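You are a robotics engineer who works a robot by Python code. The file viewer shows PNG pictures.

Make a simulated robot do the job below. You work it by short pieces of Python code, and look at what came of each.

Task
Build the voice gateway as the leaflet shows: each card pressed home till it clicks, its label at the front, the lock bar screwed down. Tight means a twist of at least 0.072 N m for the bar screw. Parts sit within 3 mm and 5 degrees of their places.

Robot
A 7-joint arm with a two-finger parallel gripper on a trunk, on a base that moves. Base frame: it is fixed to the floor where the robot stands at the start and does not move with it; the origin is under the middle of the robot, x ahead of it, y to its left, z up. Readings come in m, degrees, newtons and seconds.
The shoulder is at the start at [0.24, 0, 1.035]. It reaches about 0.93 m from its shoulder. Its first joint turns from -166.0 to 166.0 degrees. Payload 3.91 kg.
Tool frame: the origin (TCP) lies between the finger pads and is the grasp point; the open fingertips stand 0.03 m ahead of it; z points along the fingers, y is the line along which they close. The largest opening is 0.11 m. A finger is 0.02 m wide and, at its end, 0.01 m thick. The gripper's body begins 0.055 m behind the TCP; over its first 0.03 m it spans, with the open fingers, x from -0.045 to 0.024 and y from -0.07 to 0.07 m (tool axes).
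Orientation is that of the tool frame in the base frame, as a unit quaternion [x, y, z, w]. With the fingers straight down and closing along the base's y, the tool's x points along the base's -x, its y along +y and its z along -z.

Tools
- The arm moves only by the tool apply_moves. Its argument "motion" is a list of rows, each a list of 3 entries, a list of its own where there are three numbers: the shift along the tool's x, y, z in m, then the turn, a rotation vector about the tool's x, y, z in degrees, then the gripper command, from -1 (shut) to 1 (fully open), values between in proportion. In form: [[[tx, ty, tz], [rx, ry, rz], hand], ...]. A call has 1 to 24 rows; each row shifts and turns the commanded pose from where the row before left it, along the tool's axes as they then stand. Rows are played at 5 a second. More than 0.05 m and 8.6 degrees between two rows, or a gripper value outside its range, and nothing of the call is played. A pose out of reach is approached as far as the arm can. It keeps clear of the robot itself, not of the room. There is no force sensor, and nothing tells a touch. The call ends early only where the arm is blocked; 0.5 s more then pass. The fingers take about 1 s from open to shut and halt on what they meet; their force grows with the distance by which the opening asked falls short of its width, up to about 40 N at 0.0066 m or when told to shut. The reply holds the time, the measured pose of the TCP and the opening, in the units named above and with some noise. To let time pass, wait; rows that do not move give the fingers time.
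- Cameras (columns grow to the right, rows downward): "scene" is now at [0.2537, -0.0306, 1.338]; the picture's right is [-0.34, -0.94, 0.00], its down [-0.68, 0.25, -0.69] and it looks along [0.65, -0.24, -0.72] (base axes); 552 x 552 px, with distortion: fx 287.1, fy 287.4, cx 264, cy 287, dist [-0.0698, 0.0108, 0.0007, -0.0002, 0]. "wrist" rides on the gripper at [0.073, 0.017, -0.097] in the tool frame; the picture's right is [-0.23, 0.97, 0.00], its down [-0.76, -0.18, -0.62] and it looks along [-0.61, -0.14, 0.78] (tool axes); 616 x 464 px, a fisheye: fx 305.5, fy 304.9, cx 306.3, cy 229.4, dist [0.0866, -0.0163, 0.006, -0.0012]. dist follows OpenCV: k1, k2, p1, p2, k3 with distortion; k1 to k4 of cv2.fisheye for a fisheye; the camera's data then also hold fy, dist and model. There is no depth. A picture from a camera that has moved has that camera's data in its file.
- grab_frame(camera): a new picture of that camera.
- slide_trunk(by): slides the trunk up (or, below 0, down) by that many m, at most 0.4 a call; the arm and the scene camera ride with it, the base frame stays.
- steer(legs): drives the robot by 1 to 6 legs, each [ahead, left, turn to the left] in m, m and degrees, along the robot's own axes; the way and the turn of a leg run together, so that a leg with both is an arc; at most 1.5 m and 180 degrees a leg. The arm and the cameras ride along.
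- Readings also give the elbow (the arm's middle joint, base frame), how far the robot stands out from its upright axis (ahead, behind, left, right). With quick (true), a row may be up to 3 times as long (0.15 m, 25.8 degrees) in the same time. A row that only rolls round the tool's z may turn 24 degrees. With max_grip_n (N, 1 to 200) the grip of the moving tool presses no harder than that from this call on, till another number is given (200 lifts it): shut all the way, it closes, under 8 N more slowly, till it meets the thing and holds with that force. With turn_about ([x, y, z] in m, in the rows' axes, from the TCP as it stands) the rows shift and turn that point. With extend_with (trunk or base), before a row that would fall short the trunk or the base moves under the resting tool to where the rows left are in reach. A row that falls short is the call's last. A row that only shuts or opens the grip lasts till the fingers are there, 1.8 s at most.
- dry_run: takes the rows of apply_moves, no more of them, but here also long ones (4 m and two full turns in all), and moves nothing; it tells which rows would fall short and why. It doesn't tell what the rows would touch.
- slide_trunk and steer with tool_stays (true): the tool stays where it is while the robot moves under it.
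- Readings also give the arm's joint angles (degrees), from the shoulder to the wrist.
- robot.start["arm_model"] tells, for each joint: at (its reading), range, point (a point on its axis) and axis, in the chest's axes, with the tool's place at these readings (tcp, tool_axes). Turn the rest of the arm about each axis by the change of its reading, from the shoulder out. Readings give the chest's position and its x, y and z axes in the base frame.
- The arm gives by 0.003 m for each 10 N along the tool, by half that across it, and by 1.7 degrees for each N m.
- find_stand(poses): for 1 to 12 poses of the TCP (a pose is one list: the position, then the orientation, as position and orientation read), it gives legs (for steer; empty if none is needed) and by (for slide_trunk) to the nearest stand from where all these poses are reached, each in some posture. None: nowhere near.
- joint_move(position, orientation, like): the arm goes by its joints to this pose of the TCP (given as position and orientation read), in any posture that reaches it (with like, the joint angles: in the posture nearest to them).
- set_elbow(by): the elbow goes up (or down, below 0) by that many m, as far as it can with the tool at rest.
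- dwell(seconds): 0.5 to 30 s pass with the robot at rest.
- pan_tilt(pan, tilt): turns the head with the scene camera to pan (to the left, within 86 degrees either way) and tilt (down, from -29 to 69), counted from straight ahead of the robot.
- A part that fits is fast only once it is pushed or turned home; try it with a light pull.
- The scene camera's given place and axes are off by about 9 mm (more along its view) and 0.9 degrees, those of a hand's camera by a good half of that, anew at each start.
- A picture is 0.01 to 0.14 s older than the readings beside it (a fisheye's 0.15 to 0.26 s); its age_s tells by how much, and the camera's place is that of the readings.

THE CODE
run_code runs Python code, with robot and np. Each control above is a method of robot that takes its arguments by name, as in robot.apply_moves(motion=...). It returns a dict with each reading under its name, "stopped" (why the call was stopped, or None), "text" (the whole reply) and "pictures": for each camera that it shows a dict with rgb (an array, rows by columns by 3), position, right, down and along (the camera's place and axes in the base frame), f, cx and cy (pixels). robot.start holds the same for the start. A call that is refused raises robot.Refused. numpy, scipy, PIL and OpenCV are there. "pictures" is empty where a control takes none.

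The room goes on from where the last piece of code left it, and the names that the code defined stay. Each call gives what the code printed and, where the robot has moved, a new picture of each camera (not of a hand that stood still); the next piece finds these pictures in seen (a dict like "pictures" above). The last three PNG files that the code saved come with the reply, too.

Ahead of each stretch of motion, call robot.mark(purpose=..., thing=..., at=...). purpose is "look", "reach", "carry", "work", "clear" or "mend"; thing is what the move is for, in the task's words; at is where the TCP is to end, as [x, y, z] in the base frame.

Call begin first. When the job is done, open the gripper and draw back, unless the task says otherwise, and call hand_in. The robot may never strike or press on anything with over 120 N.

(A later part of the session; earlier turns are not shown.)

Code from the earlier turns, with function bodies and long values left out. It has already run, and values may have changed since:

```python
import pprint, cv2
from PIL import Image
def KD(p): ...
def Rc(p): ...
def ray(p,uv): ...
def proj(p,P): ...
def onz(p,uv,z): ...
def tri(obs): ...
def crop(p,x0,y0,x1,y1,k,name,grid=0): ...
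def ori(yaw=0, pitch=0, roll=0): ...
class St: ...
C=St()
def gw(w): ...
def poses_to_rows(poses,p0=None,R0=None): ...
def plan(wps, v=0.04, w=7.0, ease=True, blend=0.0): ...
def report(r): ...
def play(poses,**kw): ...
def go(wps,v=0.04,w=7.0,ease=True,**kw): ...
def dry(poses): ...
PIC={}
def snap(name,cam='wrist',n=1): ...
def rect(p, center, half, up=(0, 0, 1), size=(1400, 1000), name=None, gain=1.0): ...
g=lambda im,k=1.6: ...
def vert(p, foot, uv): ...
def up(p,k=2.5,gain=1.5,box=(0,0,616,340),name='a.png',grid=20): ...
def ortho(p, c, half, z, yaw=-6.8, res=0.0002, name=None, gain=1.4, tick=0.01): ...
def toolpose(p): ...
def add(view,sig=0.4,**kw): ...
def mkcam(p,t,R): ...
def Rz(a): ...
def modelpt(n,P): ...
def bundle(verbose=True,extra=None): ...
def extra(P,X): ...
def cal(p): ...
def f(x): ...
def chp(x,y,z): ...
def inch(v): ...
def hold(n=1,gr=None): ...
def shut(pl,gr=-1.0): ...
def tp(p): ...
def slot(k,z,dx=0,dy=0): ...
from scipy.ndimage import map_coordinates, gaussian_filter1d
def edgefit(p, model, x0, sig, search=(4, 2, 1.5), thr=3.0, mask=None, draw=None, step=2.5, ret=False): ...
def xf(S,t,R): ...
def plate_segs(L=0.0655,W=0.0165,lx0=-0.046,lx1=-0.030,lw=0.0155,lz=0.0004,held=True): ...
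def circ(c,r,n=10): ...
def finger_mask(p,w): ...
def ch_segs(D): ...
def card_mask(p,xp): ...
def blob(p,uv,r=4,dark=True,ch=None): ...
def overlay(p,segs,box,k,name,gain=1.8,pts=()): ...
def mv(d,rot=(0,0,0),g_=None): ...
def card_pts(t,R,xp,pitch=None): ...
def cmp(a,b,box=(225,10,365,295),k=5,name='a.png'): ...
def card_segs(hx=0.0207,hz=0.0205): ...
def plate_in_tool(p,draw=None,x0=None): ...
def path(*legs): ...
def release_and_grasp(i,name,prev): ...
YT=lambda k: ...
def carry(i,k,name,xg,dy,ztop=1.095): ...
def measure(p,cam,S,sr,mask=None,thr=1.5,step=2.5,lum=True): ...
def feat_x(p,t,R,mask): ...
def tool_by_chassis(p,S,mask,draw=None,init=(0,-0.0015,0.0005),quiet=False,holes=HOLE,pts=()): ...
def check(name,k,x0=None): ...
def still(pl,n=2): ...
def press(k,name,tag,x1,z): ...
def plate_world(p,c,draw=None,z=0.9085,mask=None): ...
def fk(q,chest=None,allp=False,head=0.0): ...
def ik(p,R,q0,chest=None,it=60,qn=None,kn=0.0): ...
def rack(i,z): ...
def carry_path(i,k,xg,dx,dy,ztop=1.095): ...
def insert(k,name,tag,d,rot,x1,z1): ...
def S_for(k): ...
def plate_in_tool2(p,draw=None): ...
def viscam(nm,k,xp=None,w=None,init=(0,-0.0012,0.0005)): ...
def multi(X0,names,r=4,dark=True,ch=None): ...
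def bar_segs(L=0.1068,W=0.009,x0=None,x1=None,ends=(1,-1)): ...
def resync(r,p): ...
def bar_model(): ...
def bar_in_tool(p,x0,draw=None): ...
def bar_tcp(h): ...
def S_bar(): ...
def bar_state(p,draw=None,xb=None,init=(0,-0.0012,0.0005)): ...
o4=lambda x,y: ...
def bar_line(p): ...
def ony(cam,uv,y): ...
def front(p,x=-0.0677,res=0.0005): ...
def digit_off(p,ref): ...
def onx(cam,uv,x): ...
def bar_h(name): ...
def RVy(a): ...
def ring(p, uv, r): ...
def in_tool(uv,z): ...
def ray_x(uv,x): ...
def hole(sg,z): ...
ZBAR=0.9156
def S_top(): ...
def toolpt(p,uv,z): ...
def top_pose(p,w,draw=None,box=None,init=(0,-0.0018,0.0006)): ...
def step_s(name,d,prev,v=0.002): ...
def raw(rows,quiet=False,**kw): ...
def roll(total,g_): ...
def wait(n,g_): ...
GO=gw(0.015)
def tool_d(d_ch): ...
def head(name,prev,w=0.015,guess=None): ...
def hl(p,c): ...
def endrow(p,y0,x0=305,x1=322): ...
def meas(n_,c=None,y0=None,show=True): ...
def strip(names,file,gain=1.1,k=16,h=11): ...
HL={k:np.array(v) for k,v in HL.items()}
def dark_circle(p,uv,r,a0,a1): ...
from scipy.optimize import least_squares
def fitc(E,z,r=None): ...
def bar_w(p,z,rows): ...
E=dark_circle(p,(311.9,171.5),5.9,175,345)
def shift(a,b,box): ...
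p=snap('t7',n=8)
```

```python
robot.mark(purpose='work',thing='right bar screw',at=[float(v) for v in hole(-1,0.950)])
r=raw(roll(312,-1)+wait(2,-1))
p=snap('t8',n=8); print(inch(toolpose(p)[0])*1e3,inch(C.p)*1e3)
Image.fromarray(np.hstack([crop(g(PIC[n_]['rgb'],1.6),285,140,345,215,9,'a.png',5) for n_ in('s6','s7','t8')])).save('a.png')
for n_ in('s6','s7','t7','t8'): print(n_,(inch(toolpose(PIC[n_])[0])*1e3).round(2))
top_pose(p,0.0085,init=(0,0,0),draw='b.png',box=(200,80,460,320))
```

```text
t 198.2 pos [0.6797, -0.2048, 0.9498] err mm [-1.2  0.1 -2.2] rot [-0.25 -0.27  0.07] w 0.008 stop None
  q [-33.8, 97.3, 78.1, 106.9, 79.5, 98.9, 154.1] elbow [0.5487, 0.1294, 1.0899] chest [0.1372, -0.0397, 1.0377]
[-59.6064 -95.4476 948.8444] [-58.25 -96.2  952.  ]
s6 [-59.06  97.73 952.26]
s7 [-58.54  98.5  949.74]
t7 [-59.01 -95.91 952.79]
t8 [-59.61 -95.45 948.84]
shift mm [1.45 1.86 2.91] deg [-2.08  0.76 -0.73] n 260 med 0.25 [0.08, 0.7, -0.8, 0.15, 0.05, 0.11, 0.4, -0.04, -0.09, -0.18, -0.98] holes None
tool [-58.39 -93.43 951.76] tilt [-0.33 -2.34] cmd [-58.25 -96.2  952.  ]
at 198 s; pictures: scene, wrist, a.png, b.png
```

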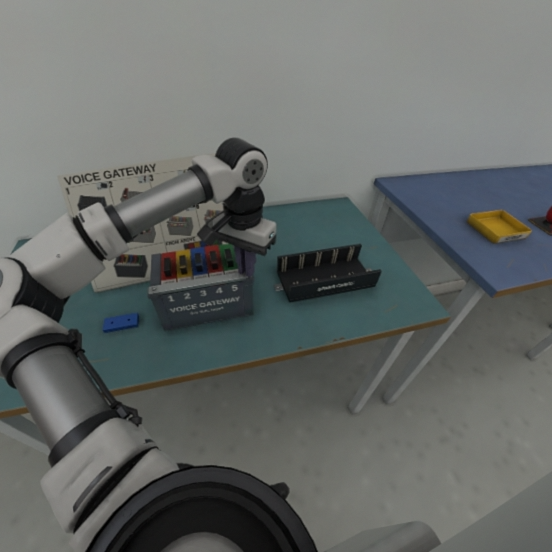

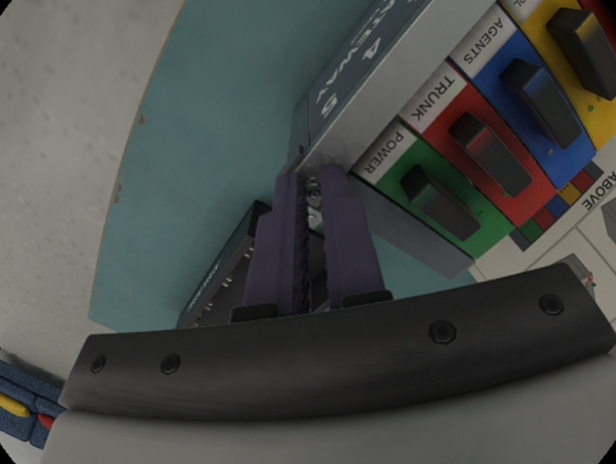

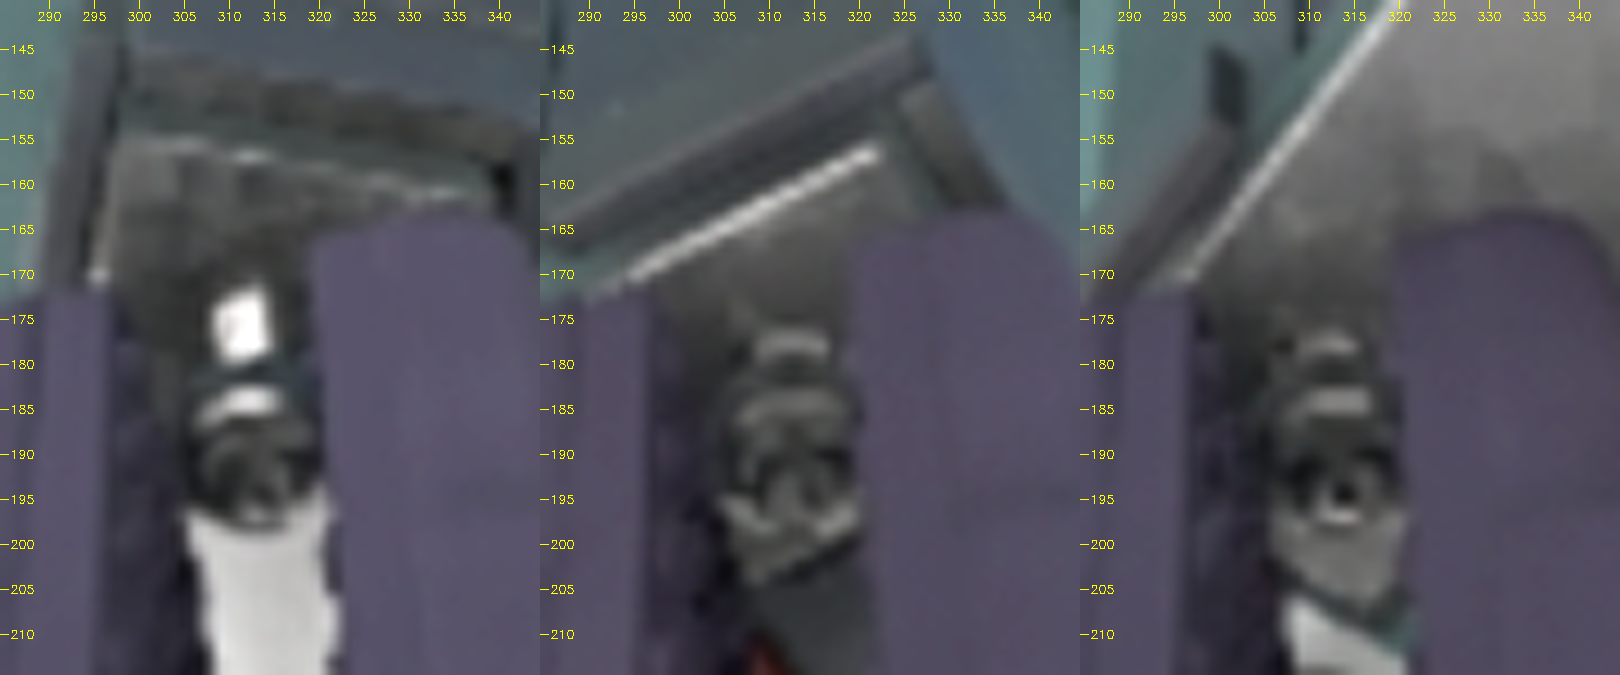

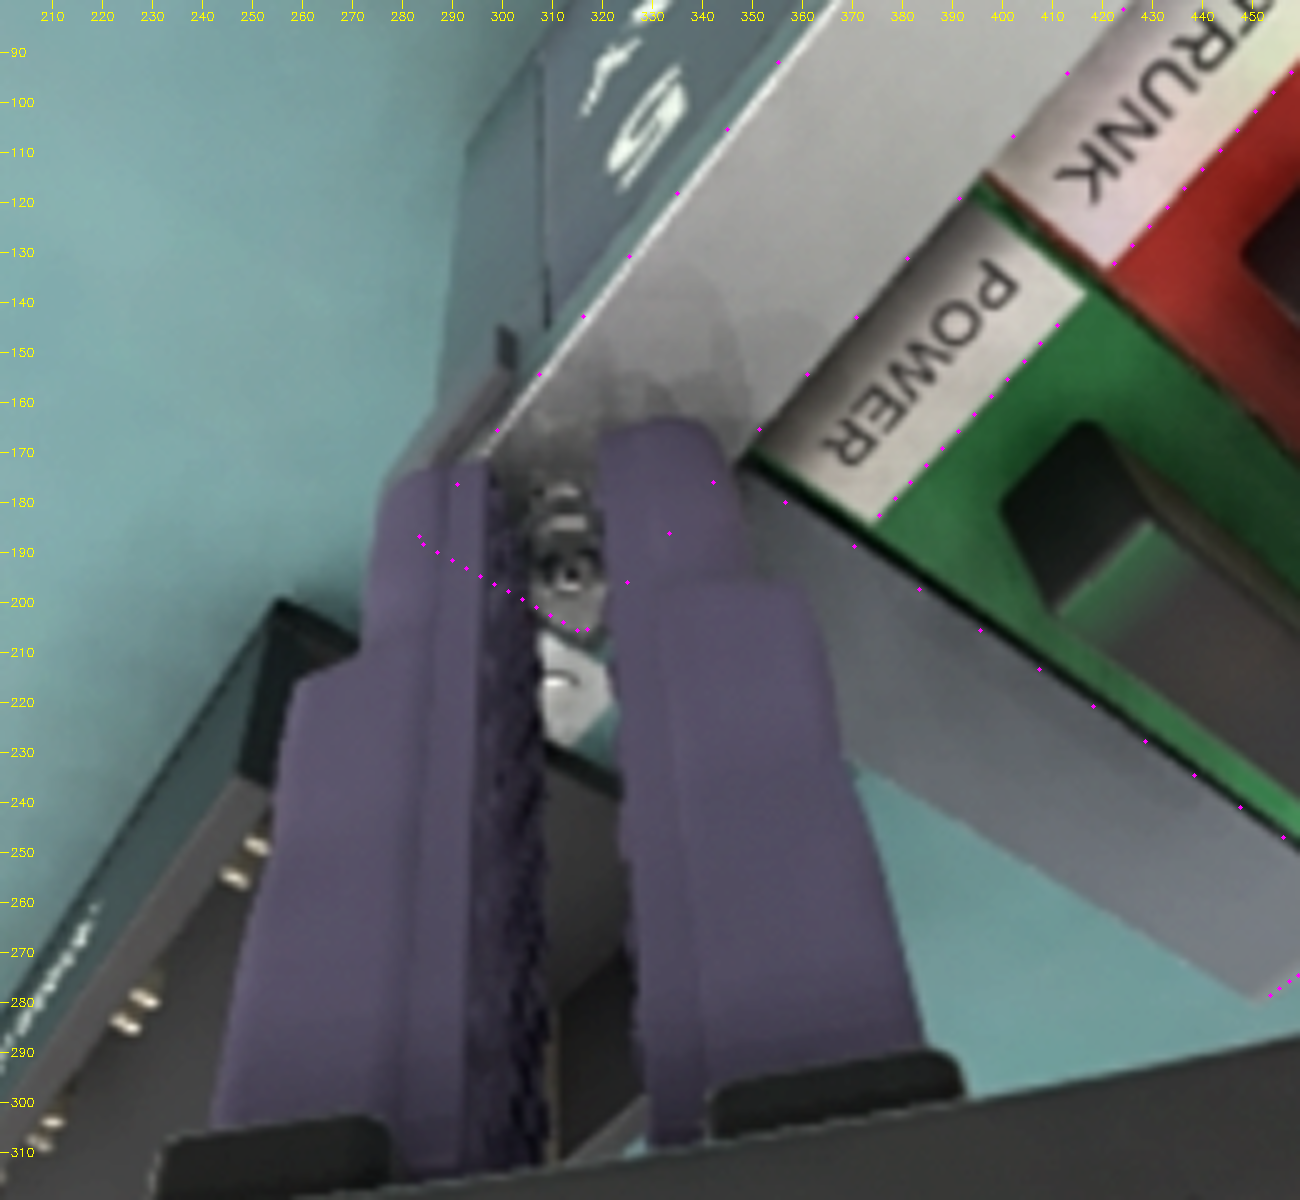

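```python
r=raw(wait(1,GO)+[[tool_d((0,0,-2.8)),[0,0,0],GO]]+roll(-312,GO)+wait(2,GO))
p=snap('t9',n=8); print(inch(toolpose(p)[0])*1e3,inch(C.p)*1e3)
t,R,cam=top_pose(p,0.015,init=(0,0,0))
Image.fromarray(np.hstack([crop(g(PIC[n_]['rgb'],1.6),285,150,345,210,12,'a.png',5) for n_ in('s10','t9')])).save('a.png')
```

```text
t 202.2 pos [0.6804, -0.2054, 0.9501] err mm [-0.5 -0.5  0.9] rot [-0.   -0.    0.36] w 0.0153 stop None
  q [-35.5, 111.6, 88.3, 106.7, 68.8, 85.4, -154.2] elbow [0.5321, 0.1227, 1.1678] chest [0.1375, -0.0407, 1.0357]
[-59.1759 -96.8142 948.4379] [-58.25 -96.2  949.2 ]
shift mm [0.97 1.42 0.8 ] deg [-1.31  0.6  -0.35] n 273 med 0.38 [0.25, 0.09, -0.96, 0.23, 0.37, 0.06, 0.4, -0.62, -0.95] holes None
tool [-58.38 -95.29 949.24] tilt [-0.32 -1.35] cmd [-58.25 -96.2  949.2 ]
at 202 s; pictures: scene, wrist, a.png
```

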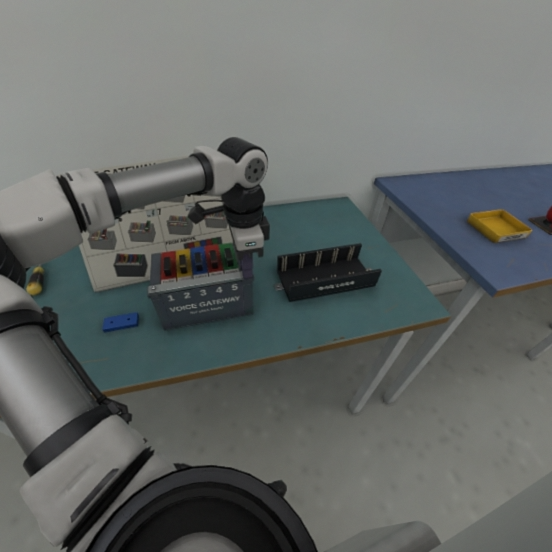

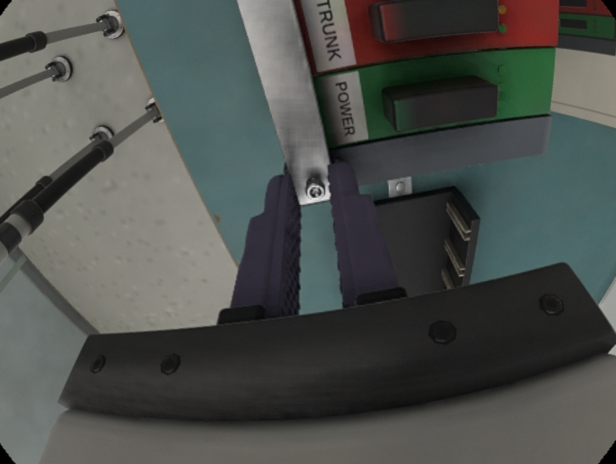

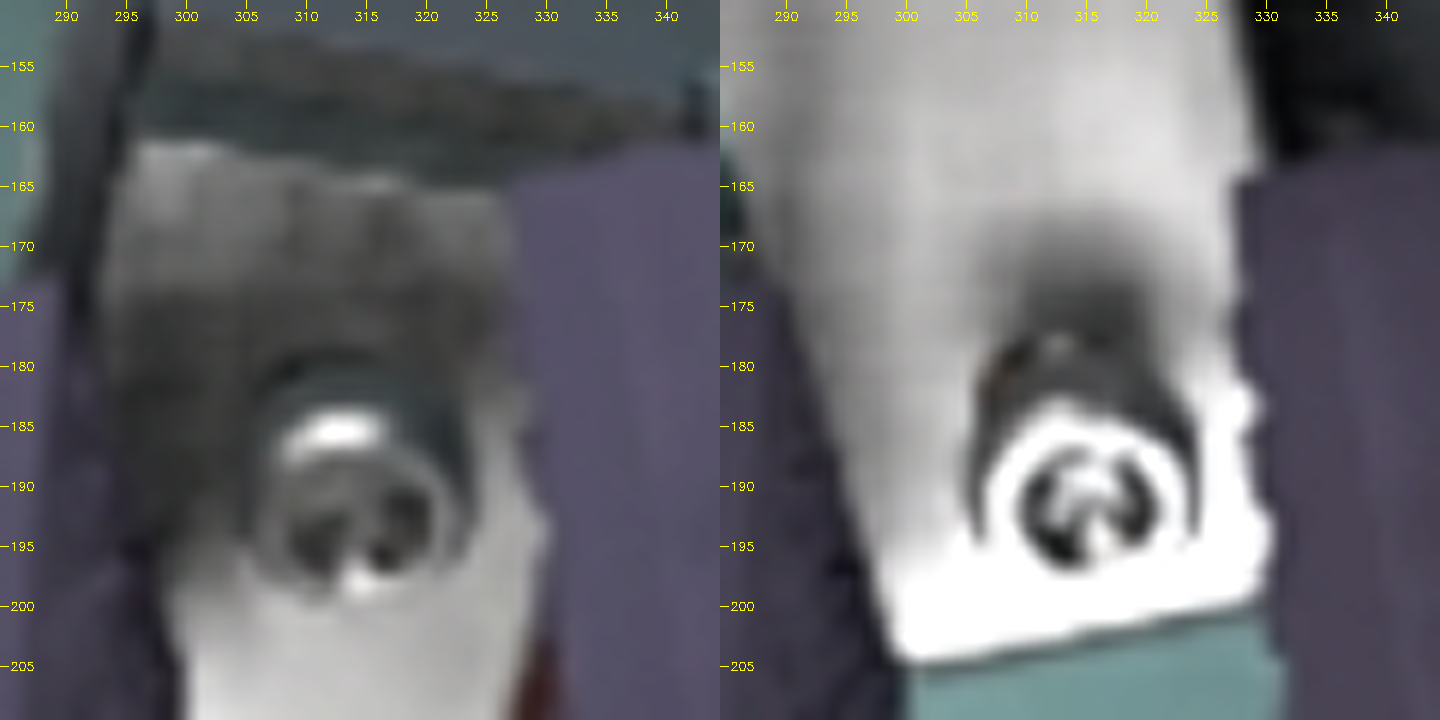

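```python
def meas2(n_,c=(315,192),ye=202):
    p=PIC[n_]; im=p['rgb'].astype(float).mean(2); uv=np.array(c,float)
    for it in range(3):
        a=np.linspace(0,2*np.pi,36,endpoint=False); d=np.arange(4,7.5,0.05); Q=uv+d[None,:,None]*np.c_[np.cos(a),0.9*np.sin(a)][:,None]
        pr=map_coordinates(im,[Q[...,1],Q[...,0]],order=3); k=gaussian_filter1d(pr,6,axis=1,order=1,mode='nearest').argmax(1); E=Q[np.arange(36),k]
        f=least_squares(lambda x:np.hypot(E[:,0]-x[0],(E[:,1]-x[1])/0.9)-x[2],[*uv,5.7],loss='soft_l1',f_scale=0.2); uv=f.x[:2]
    ee=[]
    for x in range(303,327):
        ys=np.arange(-3,3,0.05)+ye-(x-315)*0.17; pr=map_coordinates(im,[ys,np.full_like(ys,x)],order=3); ee.append(ys[gaussian_filter1d(pr,8,order=1,mode='nearest').argmin()]+(x-uv[0])*0.17)
    e=np.median(ee); zb=(C.p[2] if 0 else p['cmd'][0][2])-0.0010-ZBAR
    xe=in_tool((uv[0],e),zb)[0]; zs=np.linspace(0.020,0.032,25); xs=[in_tool(uv,z)[0] for z in zs]; z=np.interp(-(xe+10.1),-np.array(xs),zs)
    print(n_,'recess',uv.round(2),'r',f.x[2].round(2),'end',round(e,2),'diff',round(e-uv[1],2),'head over bar',round((zb-z)*1e3,2),'tool xy',in_tool(uv,z)[:2].round(2)); HL[n_]=uv-[1.3,7.0]
meas2('t9')
r=raw([[tool_d((0.5,0,-0.9)),[0,0,0],GO]]+wait(1,-1)+roll(312,-1)+wait(1,-1),max_grip_n=28)
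r=raw(wait(1,GO)+roll(-312,GO)+wait(1,-1))
r=raw([[tool_d((0,0,-0.4)),[0,0,0],-1]]+roll(312,-1)+wait(1,-1))
r=raw(wait(1,GO)+roll(-312,GO)+wait(2,GO))
p=snap('t10',n=8); print(inch(toolpose(p)[0])*1e3,inch(C.p)*1e3)
t,R,cam=top_pose(p,0.015,init=(0,0,0)); meas2('t10',(314,192),203)
Image.fromarray(np.hstack([crop(g(PIC[n_]['rgb'],1.2),285,155,345,215,12,'a.png',5) for n_ in('t9','t10')])).save('a.png')
```

```text
t9 recess [315.03 191.97] r 5.98 end 201.84 diff 9.87 head over bar 7.78 tool xy [-0.13  0.98]
t 206.3 pos [0.6804, -0.2052, 0.9475] err mm [-1.  -0.3 -0.8] rot [-0.05 -0.1  -0.34] w 0.008 stop None
  q [-33.6, 97.2, 78.2, 106.7, 79.7, 99.1, 154.5] elbow [0.5532, 0.1313, 1.0917] chest [0.1374, -0.0409, 1.0359]
t 211.4 pos [0.6804, -0.205, 0.9477] err mm [-1.  -0.1 -0.6] rot [-0.01 -0.16  0.03] w 0.0081 stop None
  q [-35.3, 110.0, 87.7, 106.8, 70.3, 86.3, -154.6] elbow [0.5329, 0.1259, 1.1612] chest [0.1372, -0.0396, 1.0399]
t 214.6 pos [0.6804, -0.205, 0.947] err mm [-1.  -0.1 -0.9] rot [-0.21  0.09  0.07] w 0.008 stop None
  q [-33.5, 96.5, 77.7, 106.6, 80.0, 99.8, 154.1] elbow [0.5542, 0.1285, 1.0836] chest [0.1394, -0.0404, 1.0369]
t 218.3 pos [0.6799, -0.2053, 0.9472] err mm [-1.5 -0.4 -0.7] rot [ 0.15 -0.17  0.2 ] w 0.0148 stop None
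  q [-35.1, 110.0, 87.3, 106.8, 70.3, 86.9, -154.9] elbow [0.5333, 0.1244, 1.1621] chest [0.138, -0.0404, 1.036]
[-58.4166 -97.2835 946.0318] [-57.75 -96.2  947.9 ]
shift mm [0.36 1.69 1.92] deg [-1.59  0.51 -0.01] n 274 med 0.39 [0.24, 0.13, -0.95, 0.28, 0.37, -0.0, 0.49, -0.76, -0.94] holes None
tool [-58.26 -95.56 947.96] tilt [-0.19 -1.3 ] cmd [-57.75 -96.2  947.9 ]
t10 recess [314.55 191.38] r 6.01 end 203.03 diff 11.64 head over bar 6.29 tool xy [0.1  0.82]
at 218 s; pictures: scene, wrist, a.png
```

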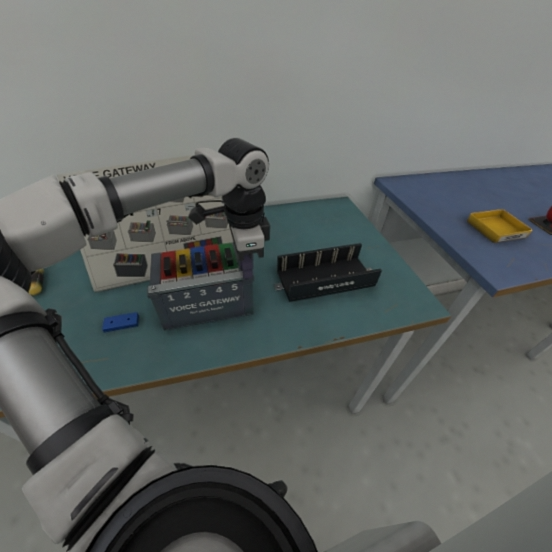

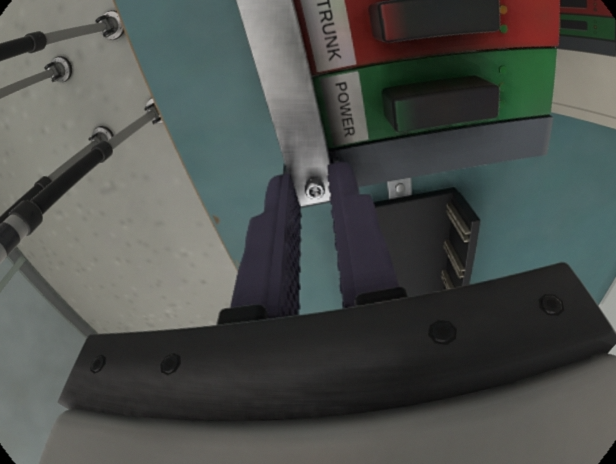

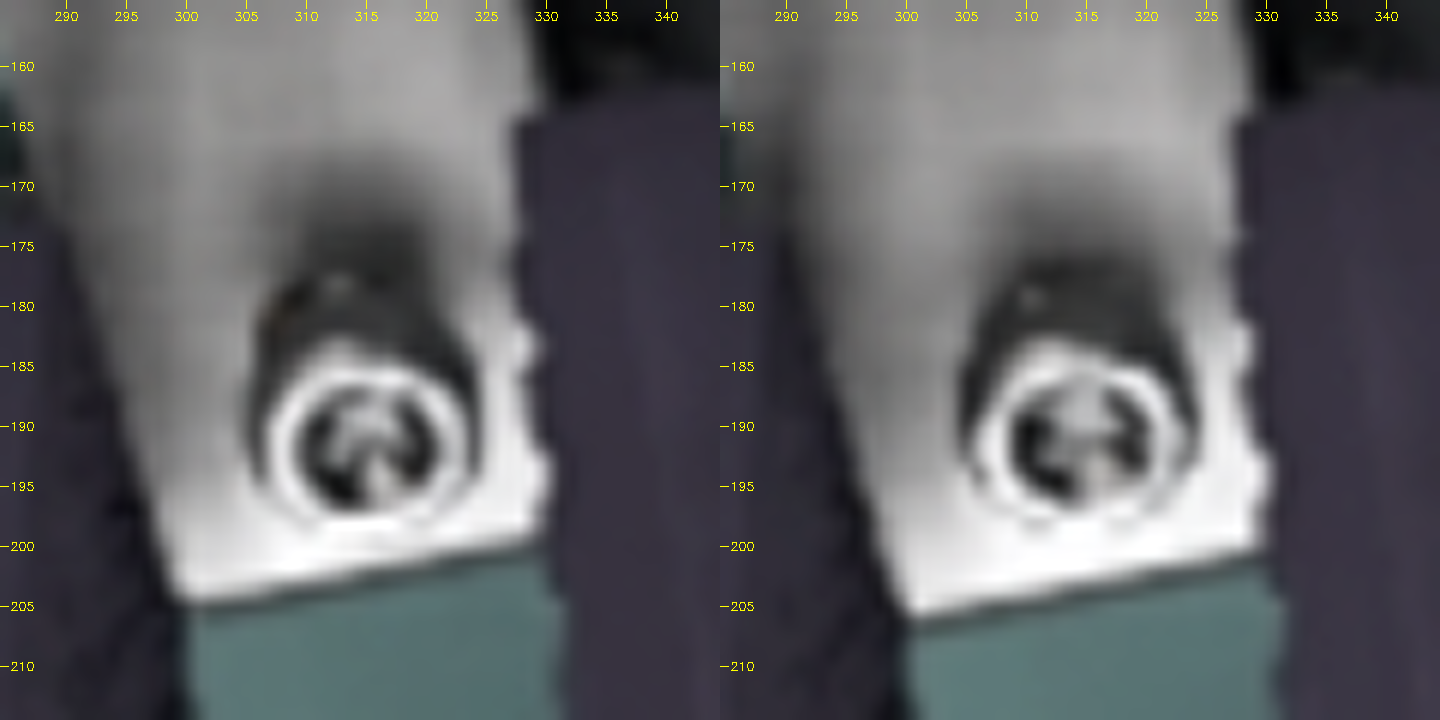

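```python
r=raw([[tool_d((0.4,0,0)),[0,0,0],GO]]+wait(1,-1)+roll(312,-1)+wait(1,-1),quiet=True)
r=raw(wait(1,GO)+roll(-312,GO)+wait(1,-1),quiet=True)
r=raw(roll(312,-1)+wait(1,-1),quiet=True)
r=raw(wait(1,GO)+roll(-312,GO)+[[tool_d((0,0,-0.4)),[0,0,0],GO]]+wait(1,-1))
r=raw(roll(312,-1)+wait(1,-1))
r=raw(wait(1,GO)+roll(-312,GO)+wait(2,GO))
p=snap('t11',n=8); print(inch(toolpose(p)[0])*1e3,inch(C.p)*1e3)
t,R,cam=top_pose(p,0.015,init=(0,0,0)); meas2('t11',(314,189.5),203)
Image.fromarray(np.hstack([crop(g(PIC[n_]['rgb'],1.2),285,155,345,215,12,'a.png',5) for n_ in('t10','t11')])).save('a.png')
```

```text
t 236.0 pos [0.6811, -0.2039, 0.9479] err mm [-0.7  1.1  0.4] rot [-0.07  0.25  0.03] w 0.0078 stop None
  q [-35.3, 111.8, 88.8, 106.4, 68.4, 85.1, -153.6] elbow [0.5317, 0.1242, 1.1692] chest [0.1382, -0.0407, 1.0355]
t 239.0 pos [0.6808, -0.2043, 0.9475] err mm [-1.   0.7 -0. ] rot [-0.06  0.15  0.07] w 0.0077 stop None
  q [-33.6, 96.6, 78.5, 106.8, 80.1, 99.1, 154.2] elbow [0.5515, 0.1278, 1.0888] chest [0.1375, -0.0415, 1.0399]
t 243.0 pos [0.6816, -0.2052, 0.9461] err mm [-0.2 -0.2 -1.4] rot [-0.   -0.    0.03] w 0.015 stop None
  q [-35.2, 110.8, 88.2, 106.5, 69.5, 85.8, -154.2] elbow [0.5325, 0.1237, 1.1626] chest [0.138, -0.0411, 1.0365]
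[-57.9063 -95.8258 945.6272] [-57.35 -96.2  947.5 ]
shift mm [0.98 0.43 1.57] deg [-1.27  0.64 -0.39] n 274 med 0.38 [0.28, 0.2, -0.97, 0.17, 0.43, 0.19, 0.36, -0.71, -1.22] holes None
tool [-56.98 -95.29 947.2 ] tilt [-0.49 -1.28] cmd [-57.35 -96.2  947.5 ]
t11 recess [312.02 191.42] r 5.93 end 205.16 diff 13.74 head over bar 4.4 tool xy [-0.54 -0.44]
at 243 s; pictures: scene, wrist, a.png
```

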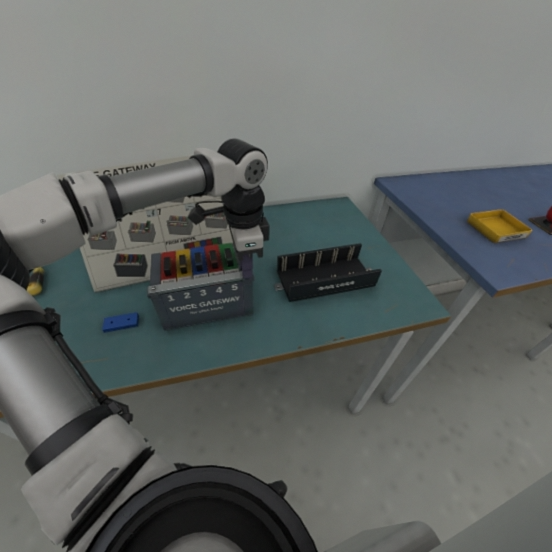

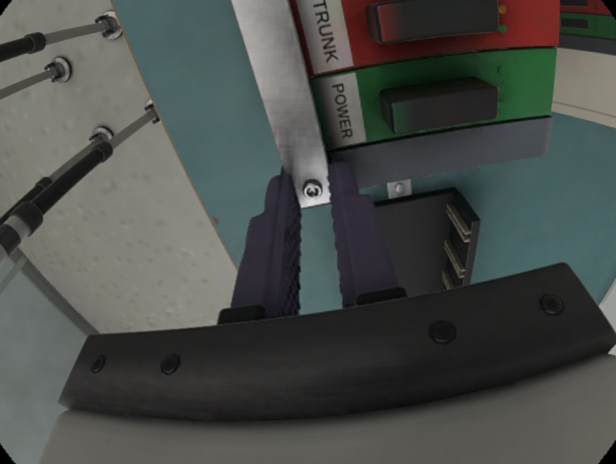

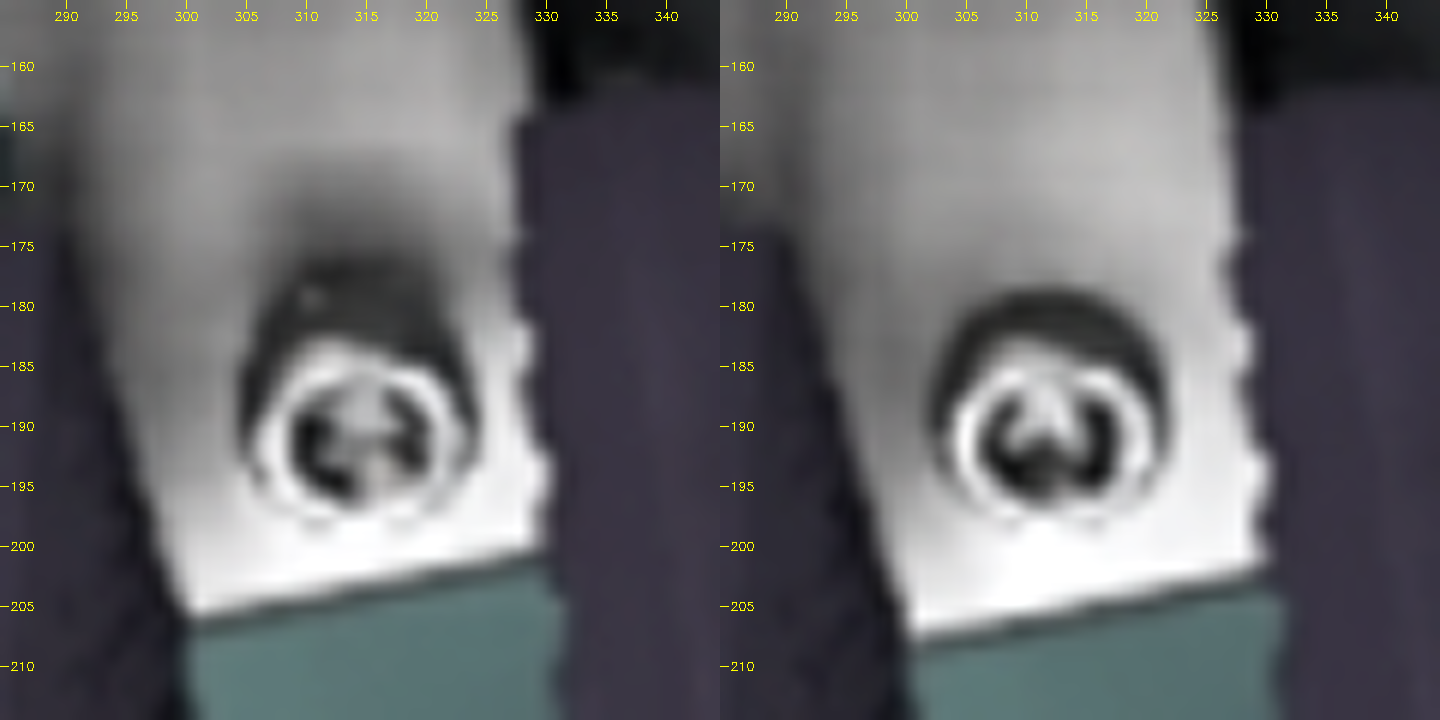

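```python
r=raw(wait(1,-1)+roll(312,-1)+wait(2,-1),max_grip_n=200)
r=raw(wait(1,GO)+roll(-312,GO)+wait(2,GO))
p=snap('t12',n=8); print(inch(toolpose(p)[0])*1e3,inch(C.p)*1e3)
t,R,cam=top_pose(p,0.015,init=(0,0,0)); meas2('t12',(313,190.5),204.5)
Image.fromarray(np.hstack([crop(g(PIC[n_]['rgb'],1.2),285,155,345,215,12,'a.png',5) for n_ in('t11','t12')])).save('a.png')
```

```text
t 246.8 pos [0.6824, -0.206, 0.9473] err mm [ 0.6 -1.  -0.2] rot [-0.06  0.15  0.07] w 0.0071 stop None
  q [-33.4, 97.1, 78.0, 106.4, 79.5, 99.4, 154.3] elbow [0.5537, 0.1282, 1.0856] chest [0.138, -0.0405, 1.0348]
t 250.6 pos [0.6813, -0.2032, 0.9465] err mm [-0.5  1.8 -1. ] rot [-0.09 -0.08  0.2 ] w 0.0153 stop None
  q [-35.3, 109.6, 87.4, 106.6, 70.4, 86.7, -154.6] elbow [0.5354, 0.1229, 1.1605] chest [0.1383, -0.04, 1.0389]
[-56.8359 -95.5567 945.587 ] [-57.35 -96.2  947.5 ]
shift mm [0.06 0.56 2.08] deg [-1.39  0.67 -0.37] n 276 med 0.37 [0.28, 0.15, -0.79, 0.22, 0.33, 0.15, 0.45, -0.75, -1.15] holes None
tool [-56.84 -94.99 947.67] tilt [-0.48 -1.61] cmd [-57.35 -96.2  947.5 ]
t12 recess [311.82 190.74] r 5.91 end 204.67 diff 13.93 head over bar 4.28 tool xy [-0.25 -0.46]
at 251 s; pictures: scene, wrist, a.png
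```

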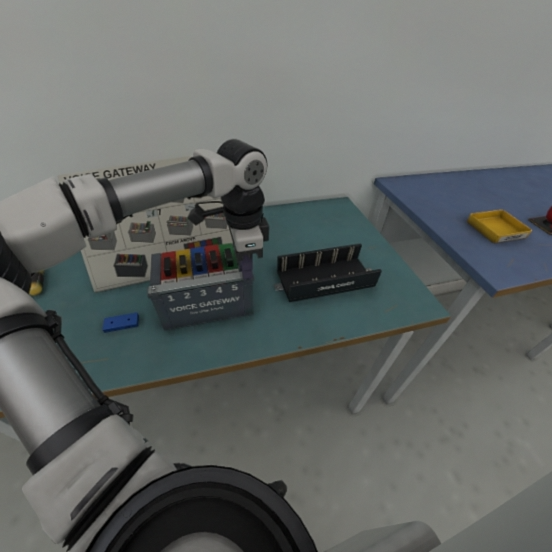

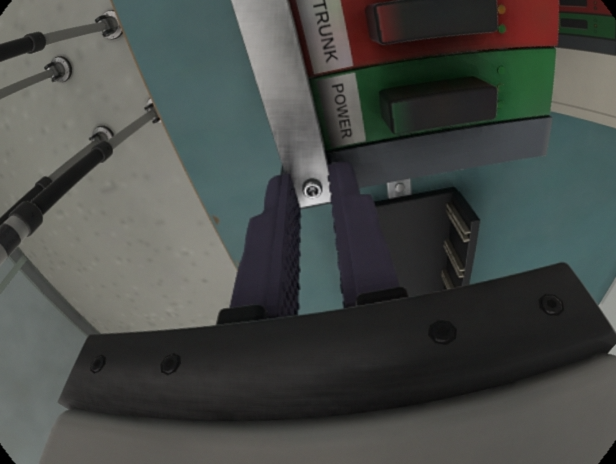

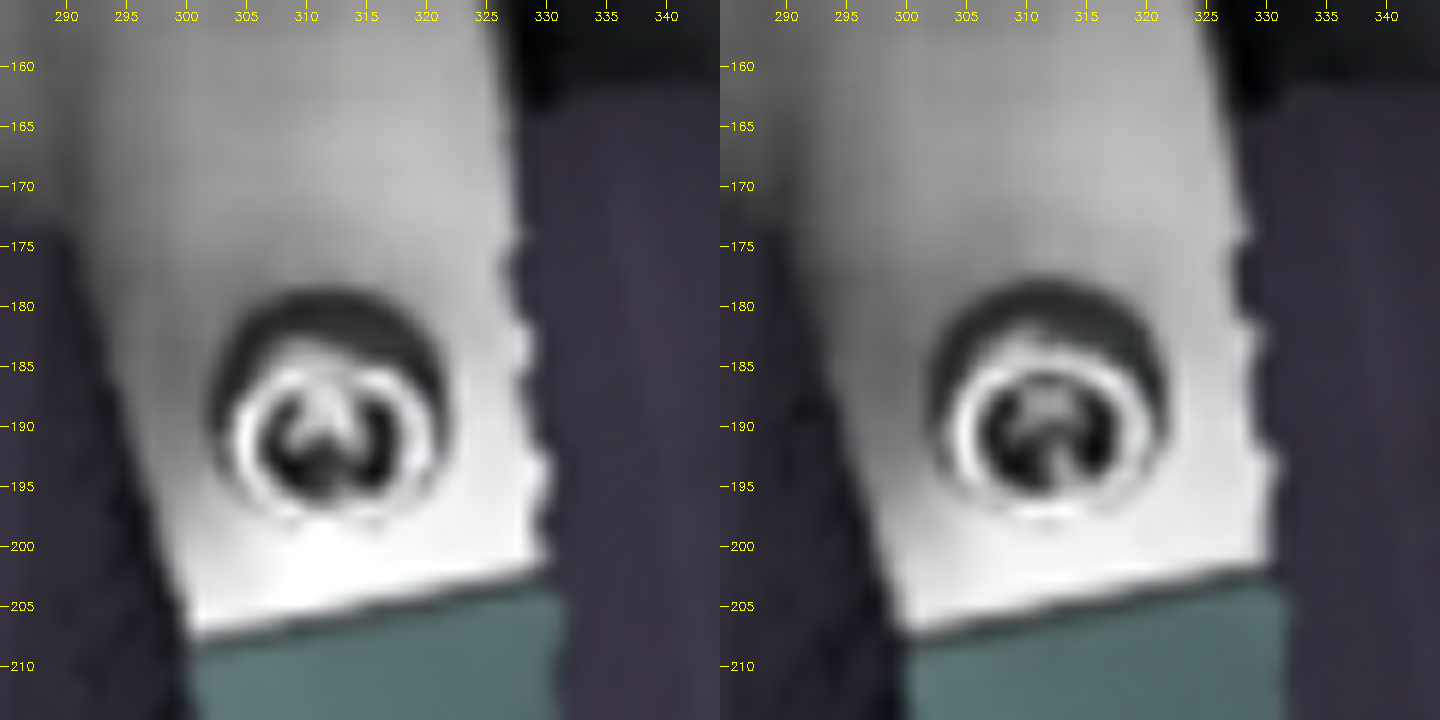

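```python
robot.mark(purpose='work',thing='right bar screw',at=[float(v) for v in hole(-1,0.9475)])
r=raw(wait(1,-1)+wait(1,-1),max_grip_n=14)
p=snap('t13',n=6); z0=inch(toolpose(p)[0])*1e3
r=play(still(plan([mv((0,0,5.0))],v=0.002,ease=False),2))
p=snap('t14',n=6); print(z0,inch(toolpose(p)[0])*1e3,inch(C.p)*1e3)
print(shift('t13','t14',(330,110,365,150)),shift('t13','t14',(380,75,480,120)),shift('t13','t14',(380,175,420,200)))
for n_ in('t13','t14'): top_pose(PIC[n_],0.0085,init=(0,0,0))
Image.fromarray(np.hstack([crop(g(PIC[n_]['rgb'],1.5),285,155,345,215,12,'a.png',5) for n_ in('t13','t14')])).save('a.png')
```

```text
t 252.0 pos [0.6818, -0.2046, 0.9469] err mm [-0.   0.4 -0.6] rot [-0.14  0.33  0.2 ] w 0.0079 stop None
  q [-35.2, 109.6, 87.5, 106.5, 70.2, 86.9, -154.5] elbow [0.5354, 0.1229, 1.1605] chest [0.1381, -0.04, 1.039]
t 253.1 pos [0.6819, -0.2053, 0.9478] err mm [ 0.1 -0.3 -4.7] rot [-0.14  0.33  0.2 ] w 0.0075 stop None
  q [-35.3, 109.7, 87.3, 106.6, 70.1, 86.9, -154.5] elbow [0.5332, 0.128, 1.1606] chest [0.1388, -0.0415, 1.0363]
[-56.8126 -96.1487 946.5341] [-57.4769 -96.2678 945.9005] [-57.35 -96.2  952.5 ]
(np.float64(0.0), np.float64(-0.2), 0.998) (np.float64(0.0), np.float64(0.0), 0.996) (np.float64(0.2), np.float64(0.0), 0.993)
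shift mm [0.28 1.82 2.19] deg [-1.94  1.37 -0.08] n 270 med 0.3 [-0.12, 0.66, -0.39, 0.14, 0.27, -0.1, 0.0, -0.12, 0.29] holes None
tool [-56.75 -94.3  948.72] tilt [-1.41 -2.13] cmd [-57.35 -96.2  952.5 ]
shift mm [0.89 1.59 2.83] deg [-1.53  1.43 -0.15] n 261 med 0.26 [-0.03, 0.0, -0.39, 0.3, 0.26, -0.02, -0.21, -0.16] holes None
tool [-56.79 -94.58 948.73] tilt [-1.48 -1.79] cmd [-57.35 -96.2  952.5 ]
at 253 s; pictures: scene, wrist, a.png
```

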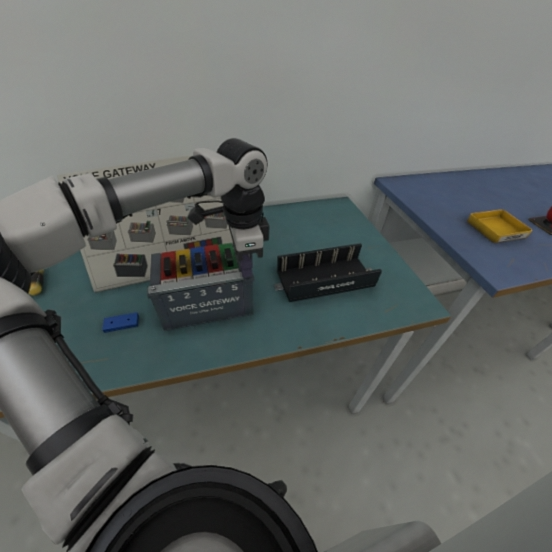

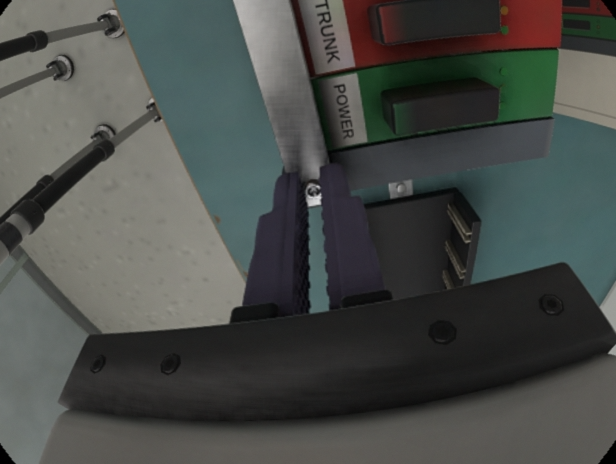

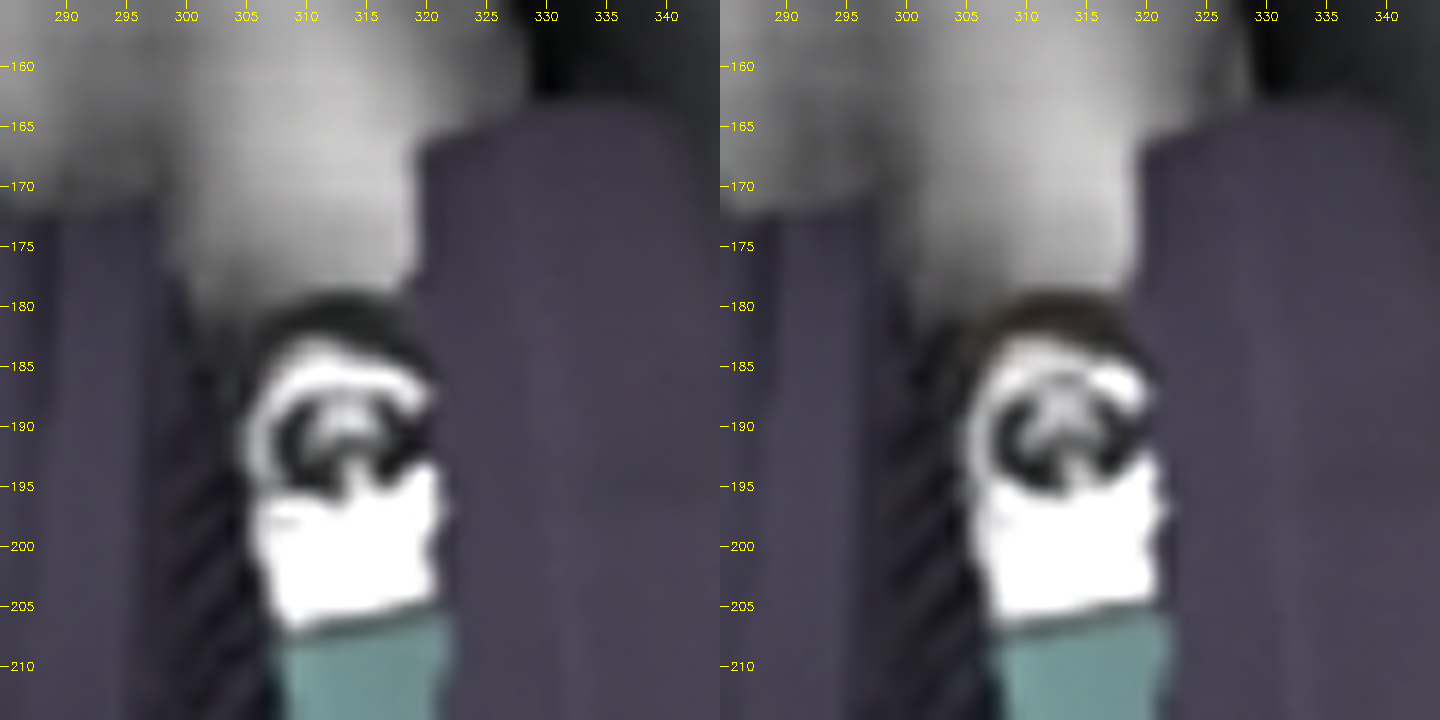

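```python
r=raw([[tool_d((0,0,-2.5)),[0,0,0],-1]]*2+wait(1,-1)+roll(135,-1)+wait(2,-1),max_grip_n=200)
r=raw(wait(1,GO)+roll(-135,GO)+wait(2,GO))
p=snap('t15',n=8); print(inch(toolpose(p)[0])*1e3,inch(C.p)*1e3)
meas2('t15',(312.5,190.8),204.7)
Image.fromarray(np.hstack([crop(g(PIC[n_]['rgb'],1.1),295,170,330,210,16,'a.png',5) for n_ in('t11','t12','t15')])).save('a.png')
```

```text
t 255.4 pos [0.6824, -0.2049, 0.9475] err mm [ 0.6  0.1 -0. ] rot [ 0.15  0.05 -0.  ] w 0.0076 stop None
  q [-33.7, 98.9, 79.5, 106.5, 78.5, 97.5, -22.4] elbow [0.5549, 0.1287, 1.0992] chest [0.1385, -0.041, 1.0366]
t 257.8 pos [0.6811, -0.2051, 0.9465] err mm [-0.7 -0.1 -1. ] rot [ 0.09  0.08 -0.13] w 0.0145 stop None
  q [-35.2, 109.7, 87.4, 106.6, 70.4, 86.8, -154.5] elbow [0.5323, 0.1237, 1.16] chest [0.1382, -0.04, 1.0371]
[-58.4246 -95.5786 945.0245] [-57.35 -96.2  947.5 ]
t15 recess [311.4  190.87] r 5.9 end 204.91 diff 14.04 head over bar 4.17 tool xy [-0.34 -0.67]
at 258 s; pictures: scene, wrist, a.png
```

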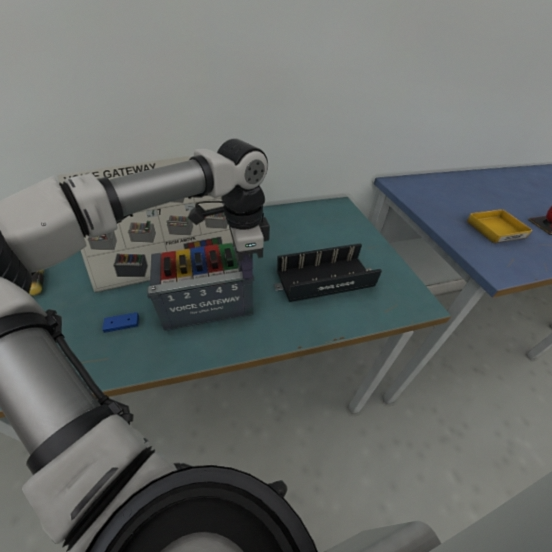

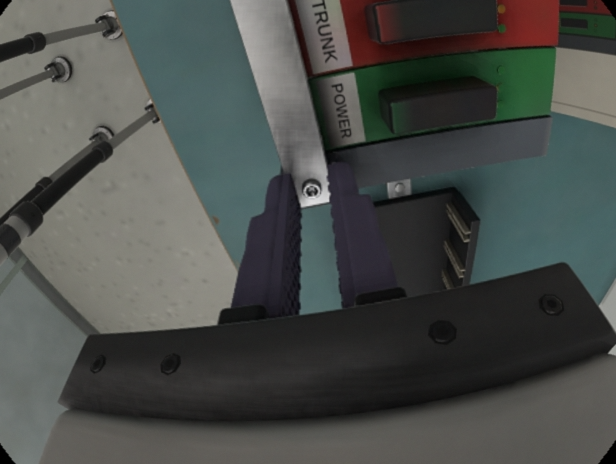

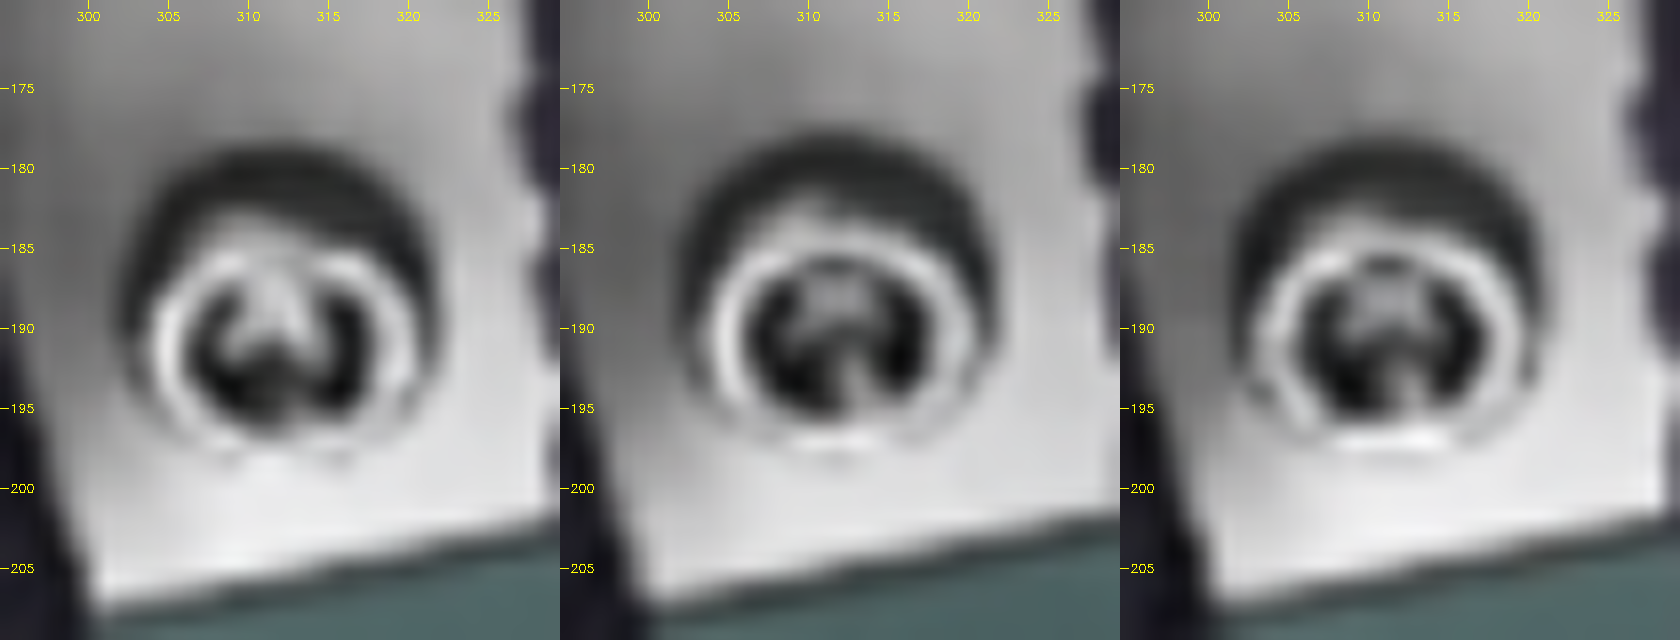

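```python
END=chp(-0.125,-0.060,1.070)
pl=path(([(chp(-0.0575,-0.0962,0.972),None,gw(0.022))],0.013),([(chp(-0.075,-0.088,1.020),RVy(245),gw(0.07)),(END,RVy(205),1.0)],0.03,True))
print(len(pl)); d=dry(pl)
assert 'every row is in reach' in d['text']
robot.mark(purpose='clear',thing='voice gateway',at=[float(v) for v in END])
r=play(still(pl,2))
p=snap('end',n=8); q=snap('ends','scene',n=10)
Image.fromarray(g(p['rgb'],1.5)).resize((1540,1160),Image.BICUBIC).save('w.png')
crop(g(q['rgb'],1.6),10,140,400,350,4,'s.png')
```

```text
13
every row is in reach
t 261.0 pos [0.618, -0.1621, 1.0692] err mm [-1.  -1.1 -0.8] rot [-0.23 -0.04 -0.1 ] w 0.1099 stop None
  q [-43.1, 108.7, 65.0, 111.4, 62.7, 104.6, -94.1] elbow [0.507, 0.1664, 1.1687] chest [0.1383, -0.04, 1.0374]
at 261 s; pictures: scene, wrist, w.png, s.png
```

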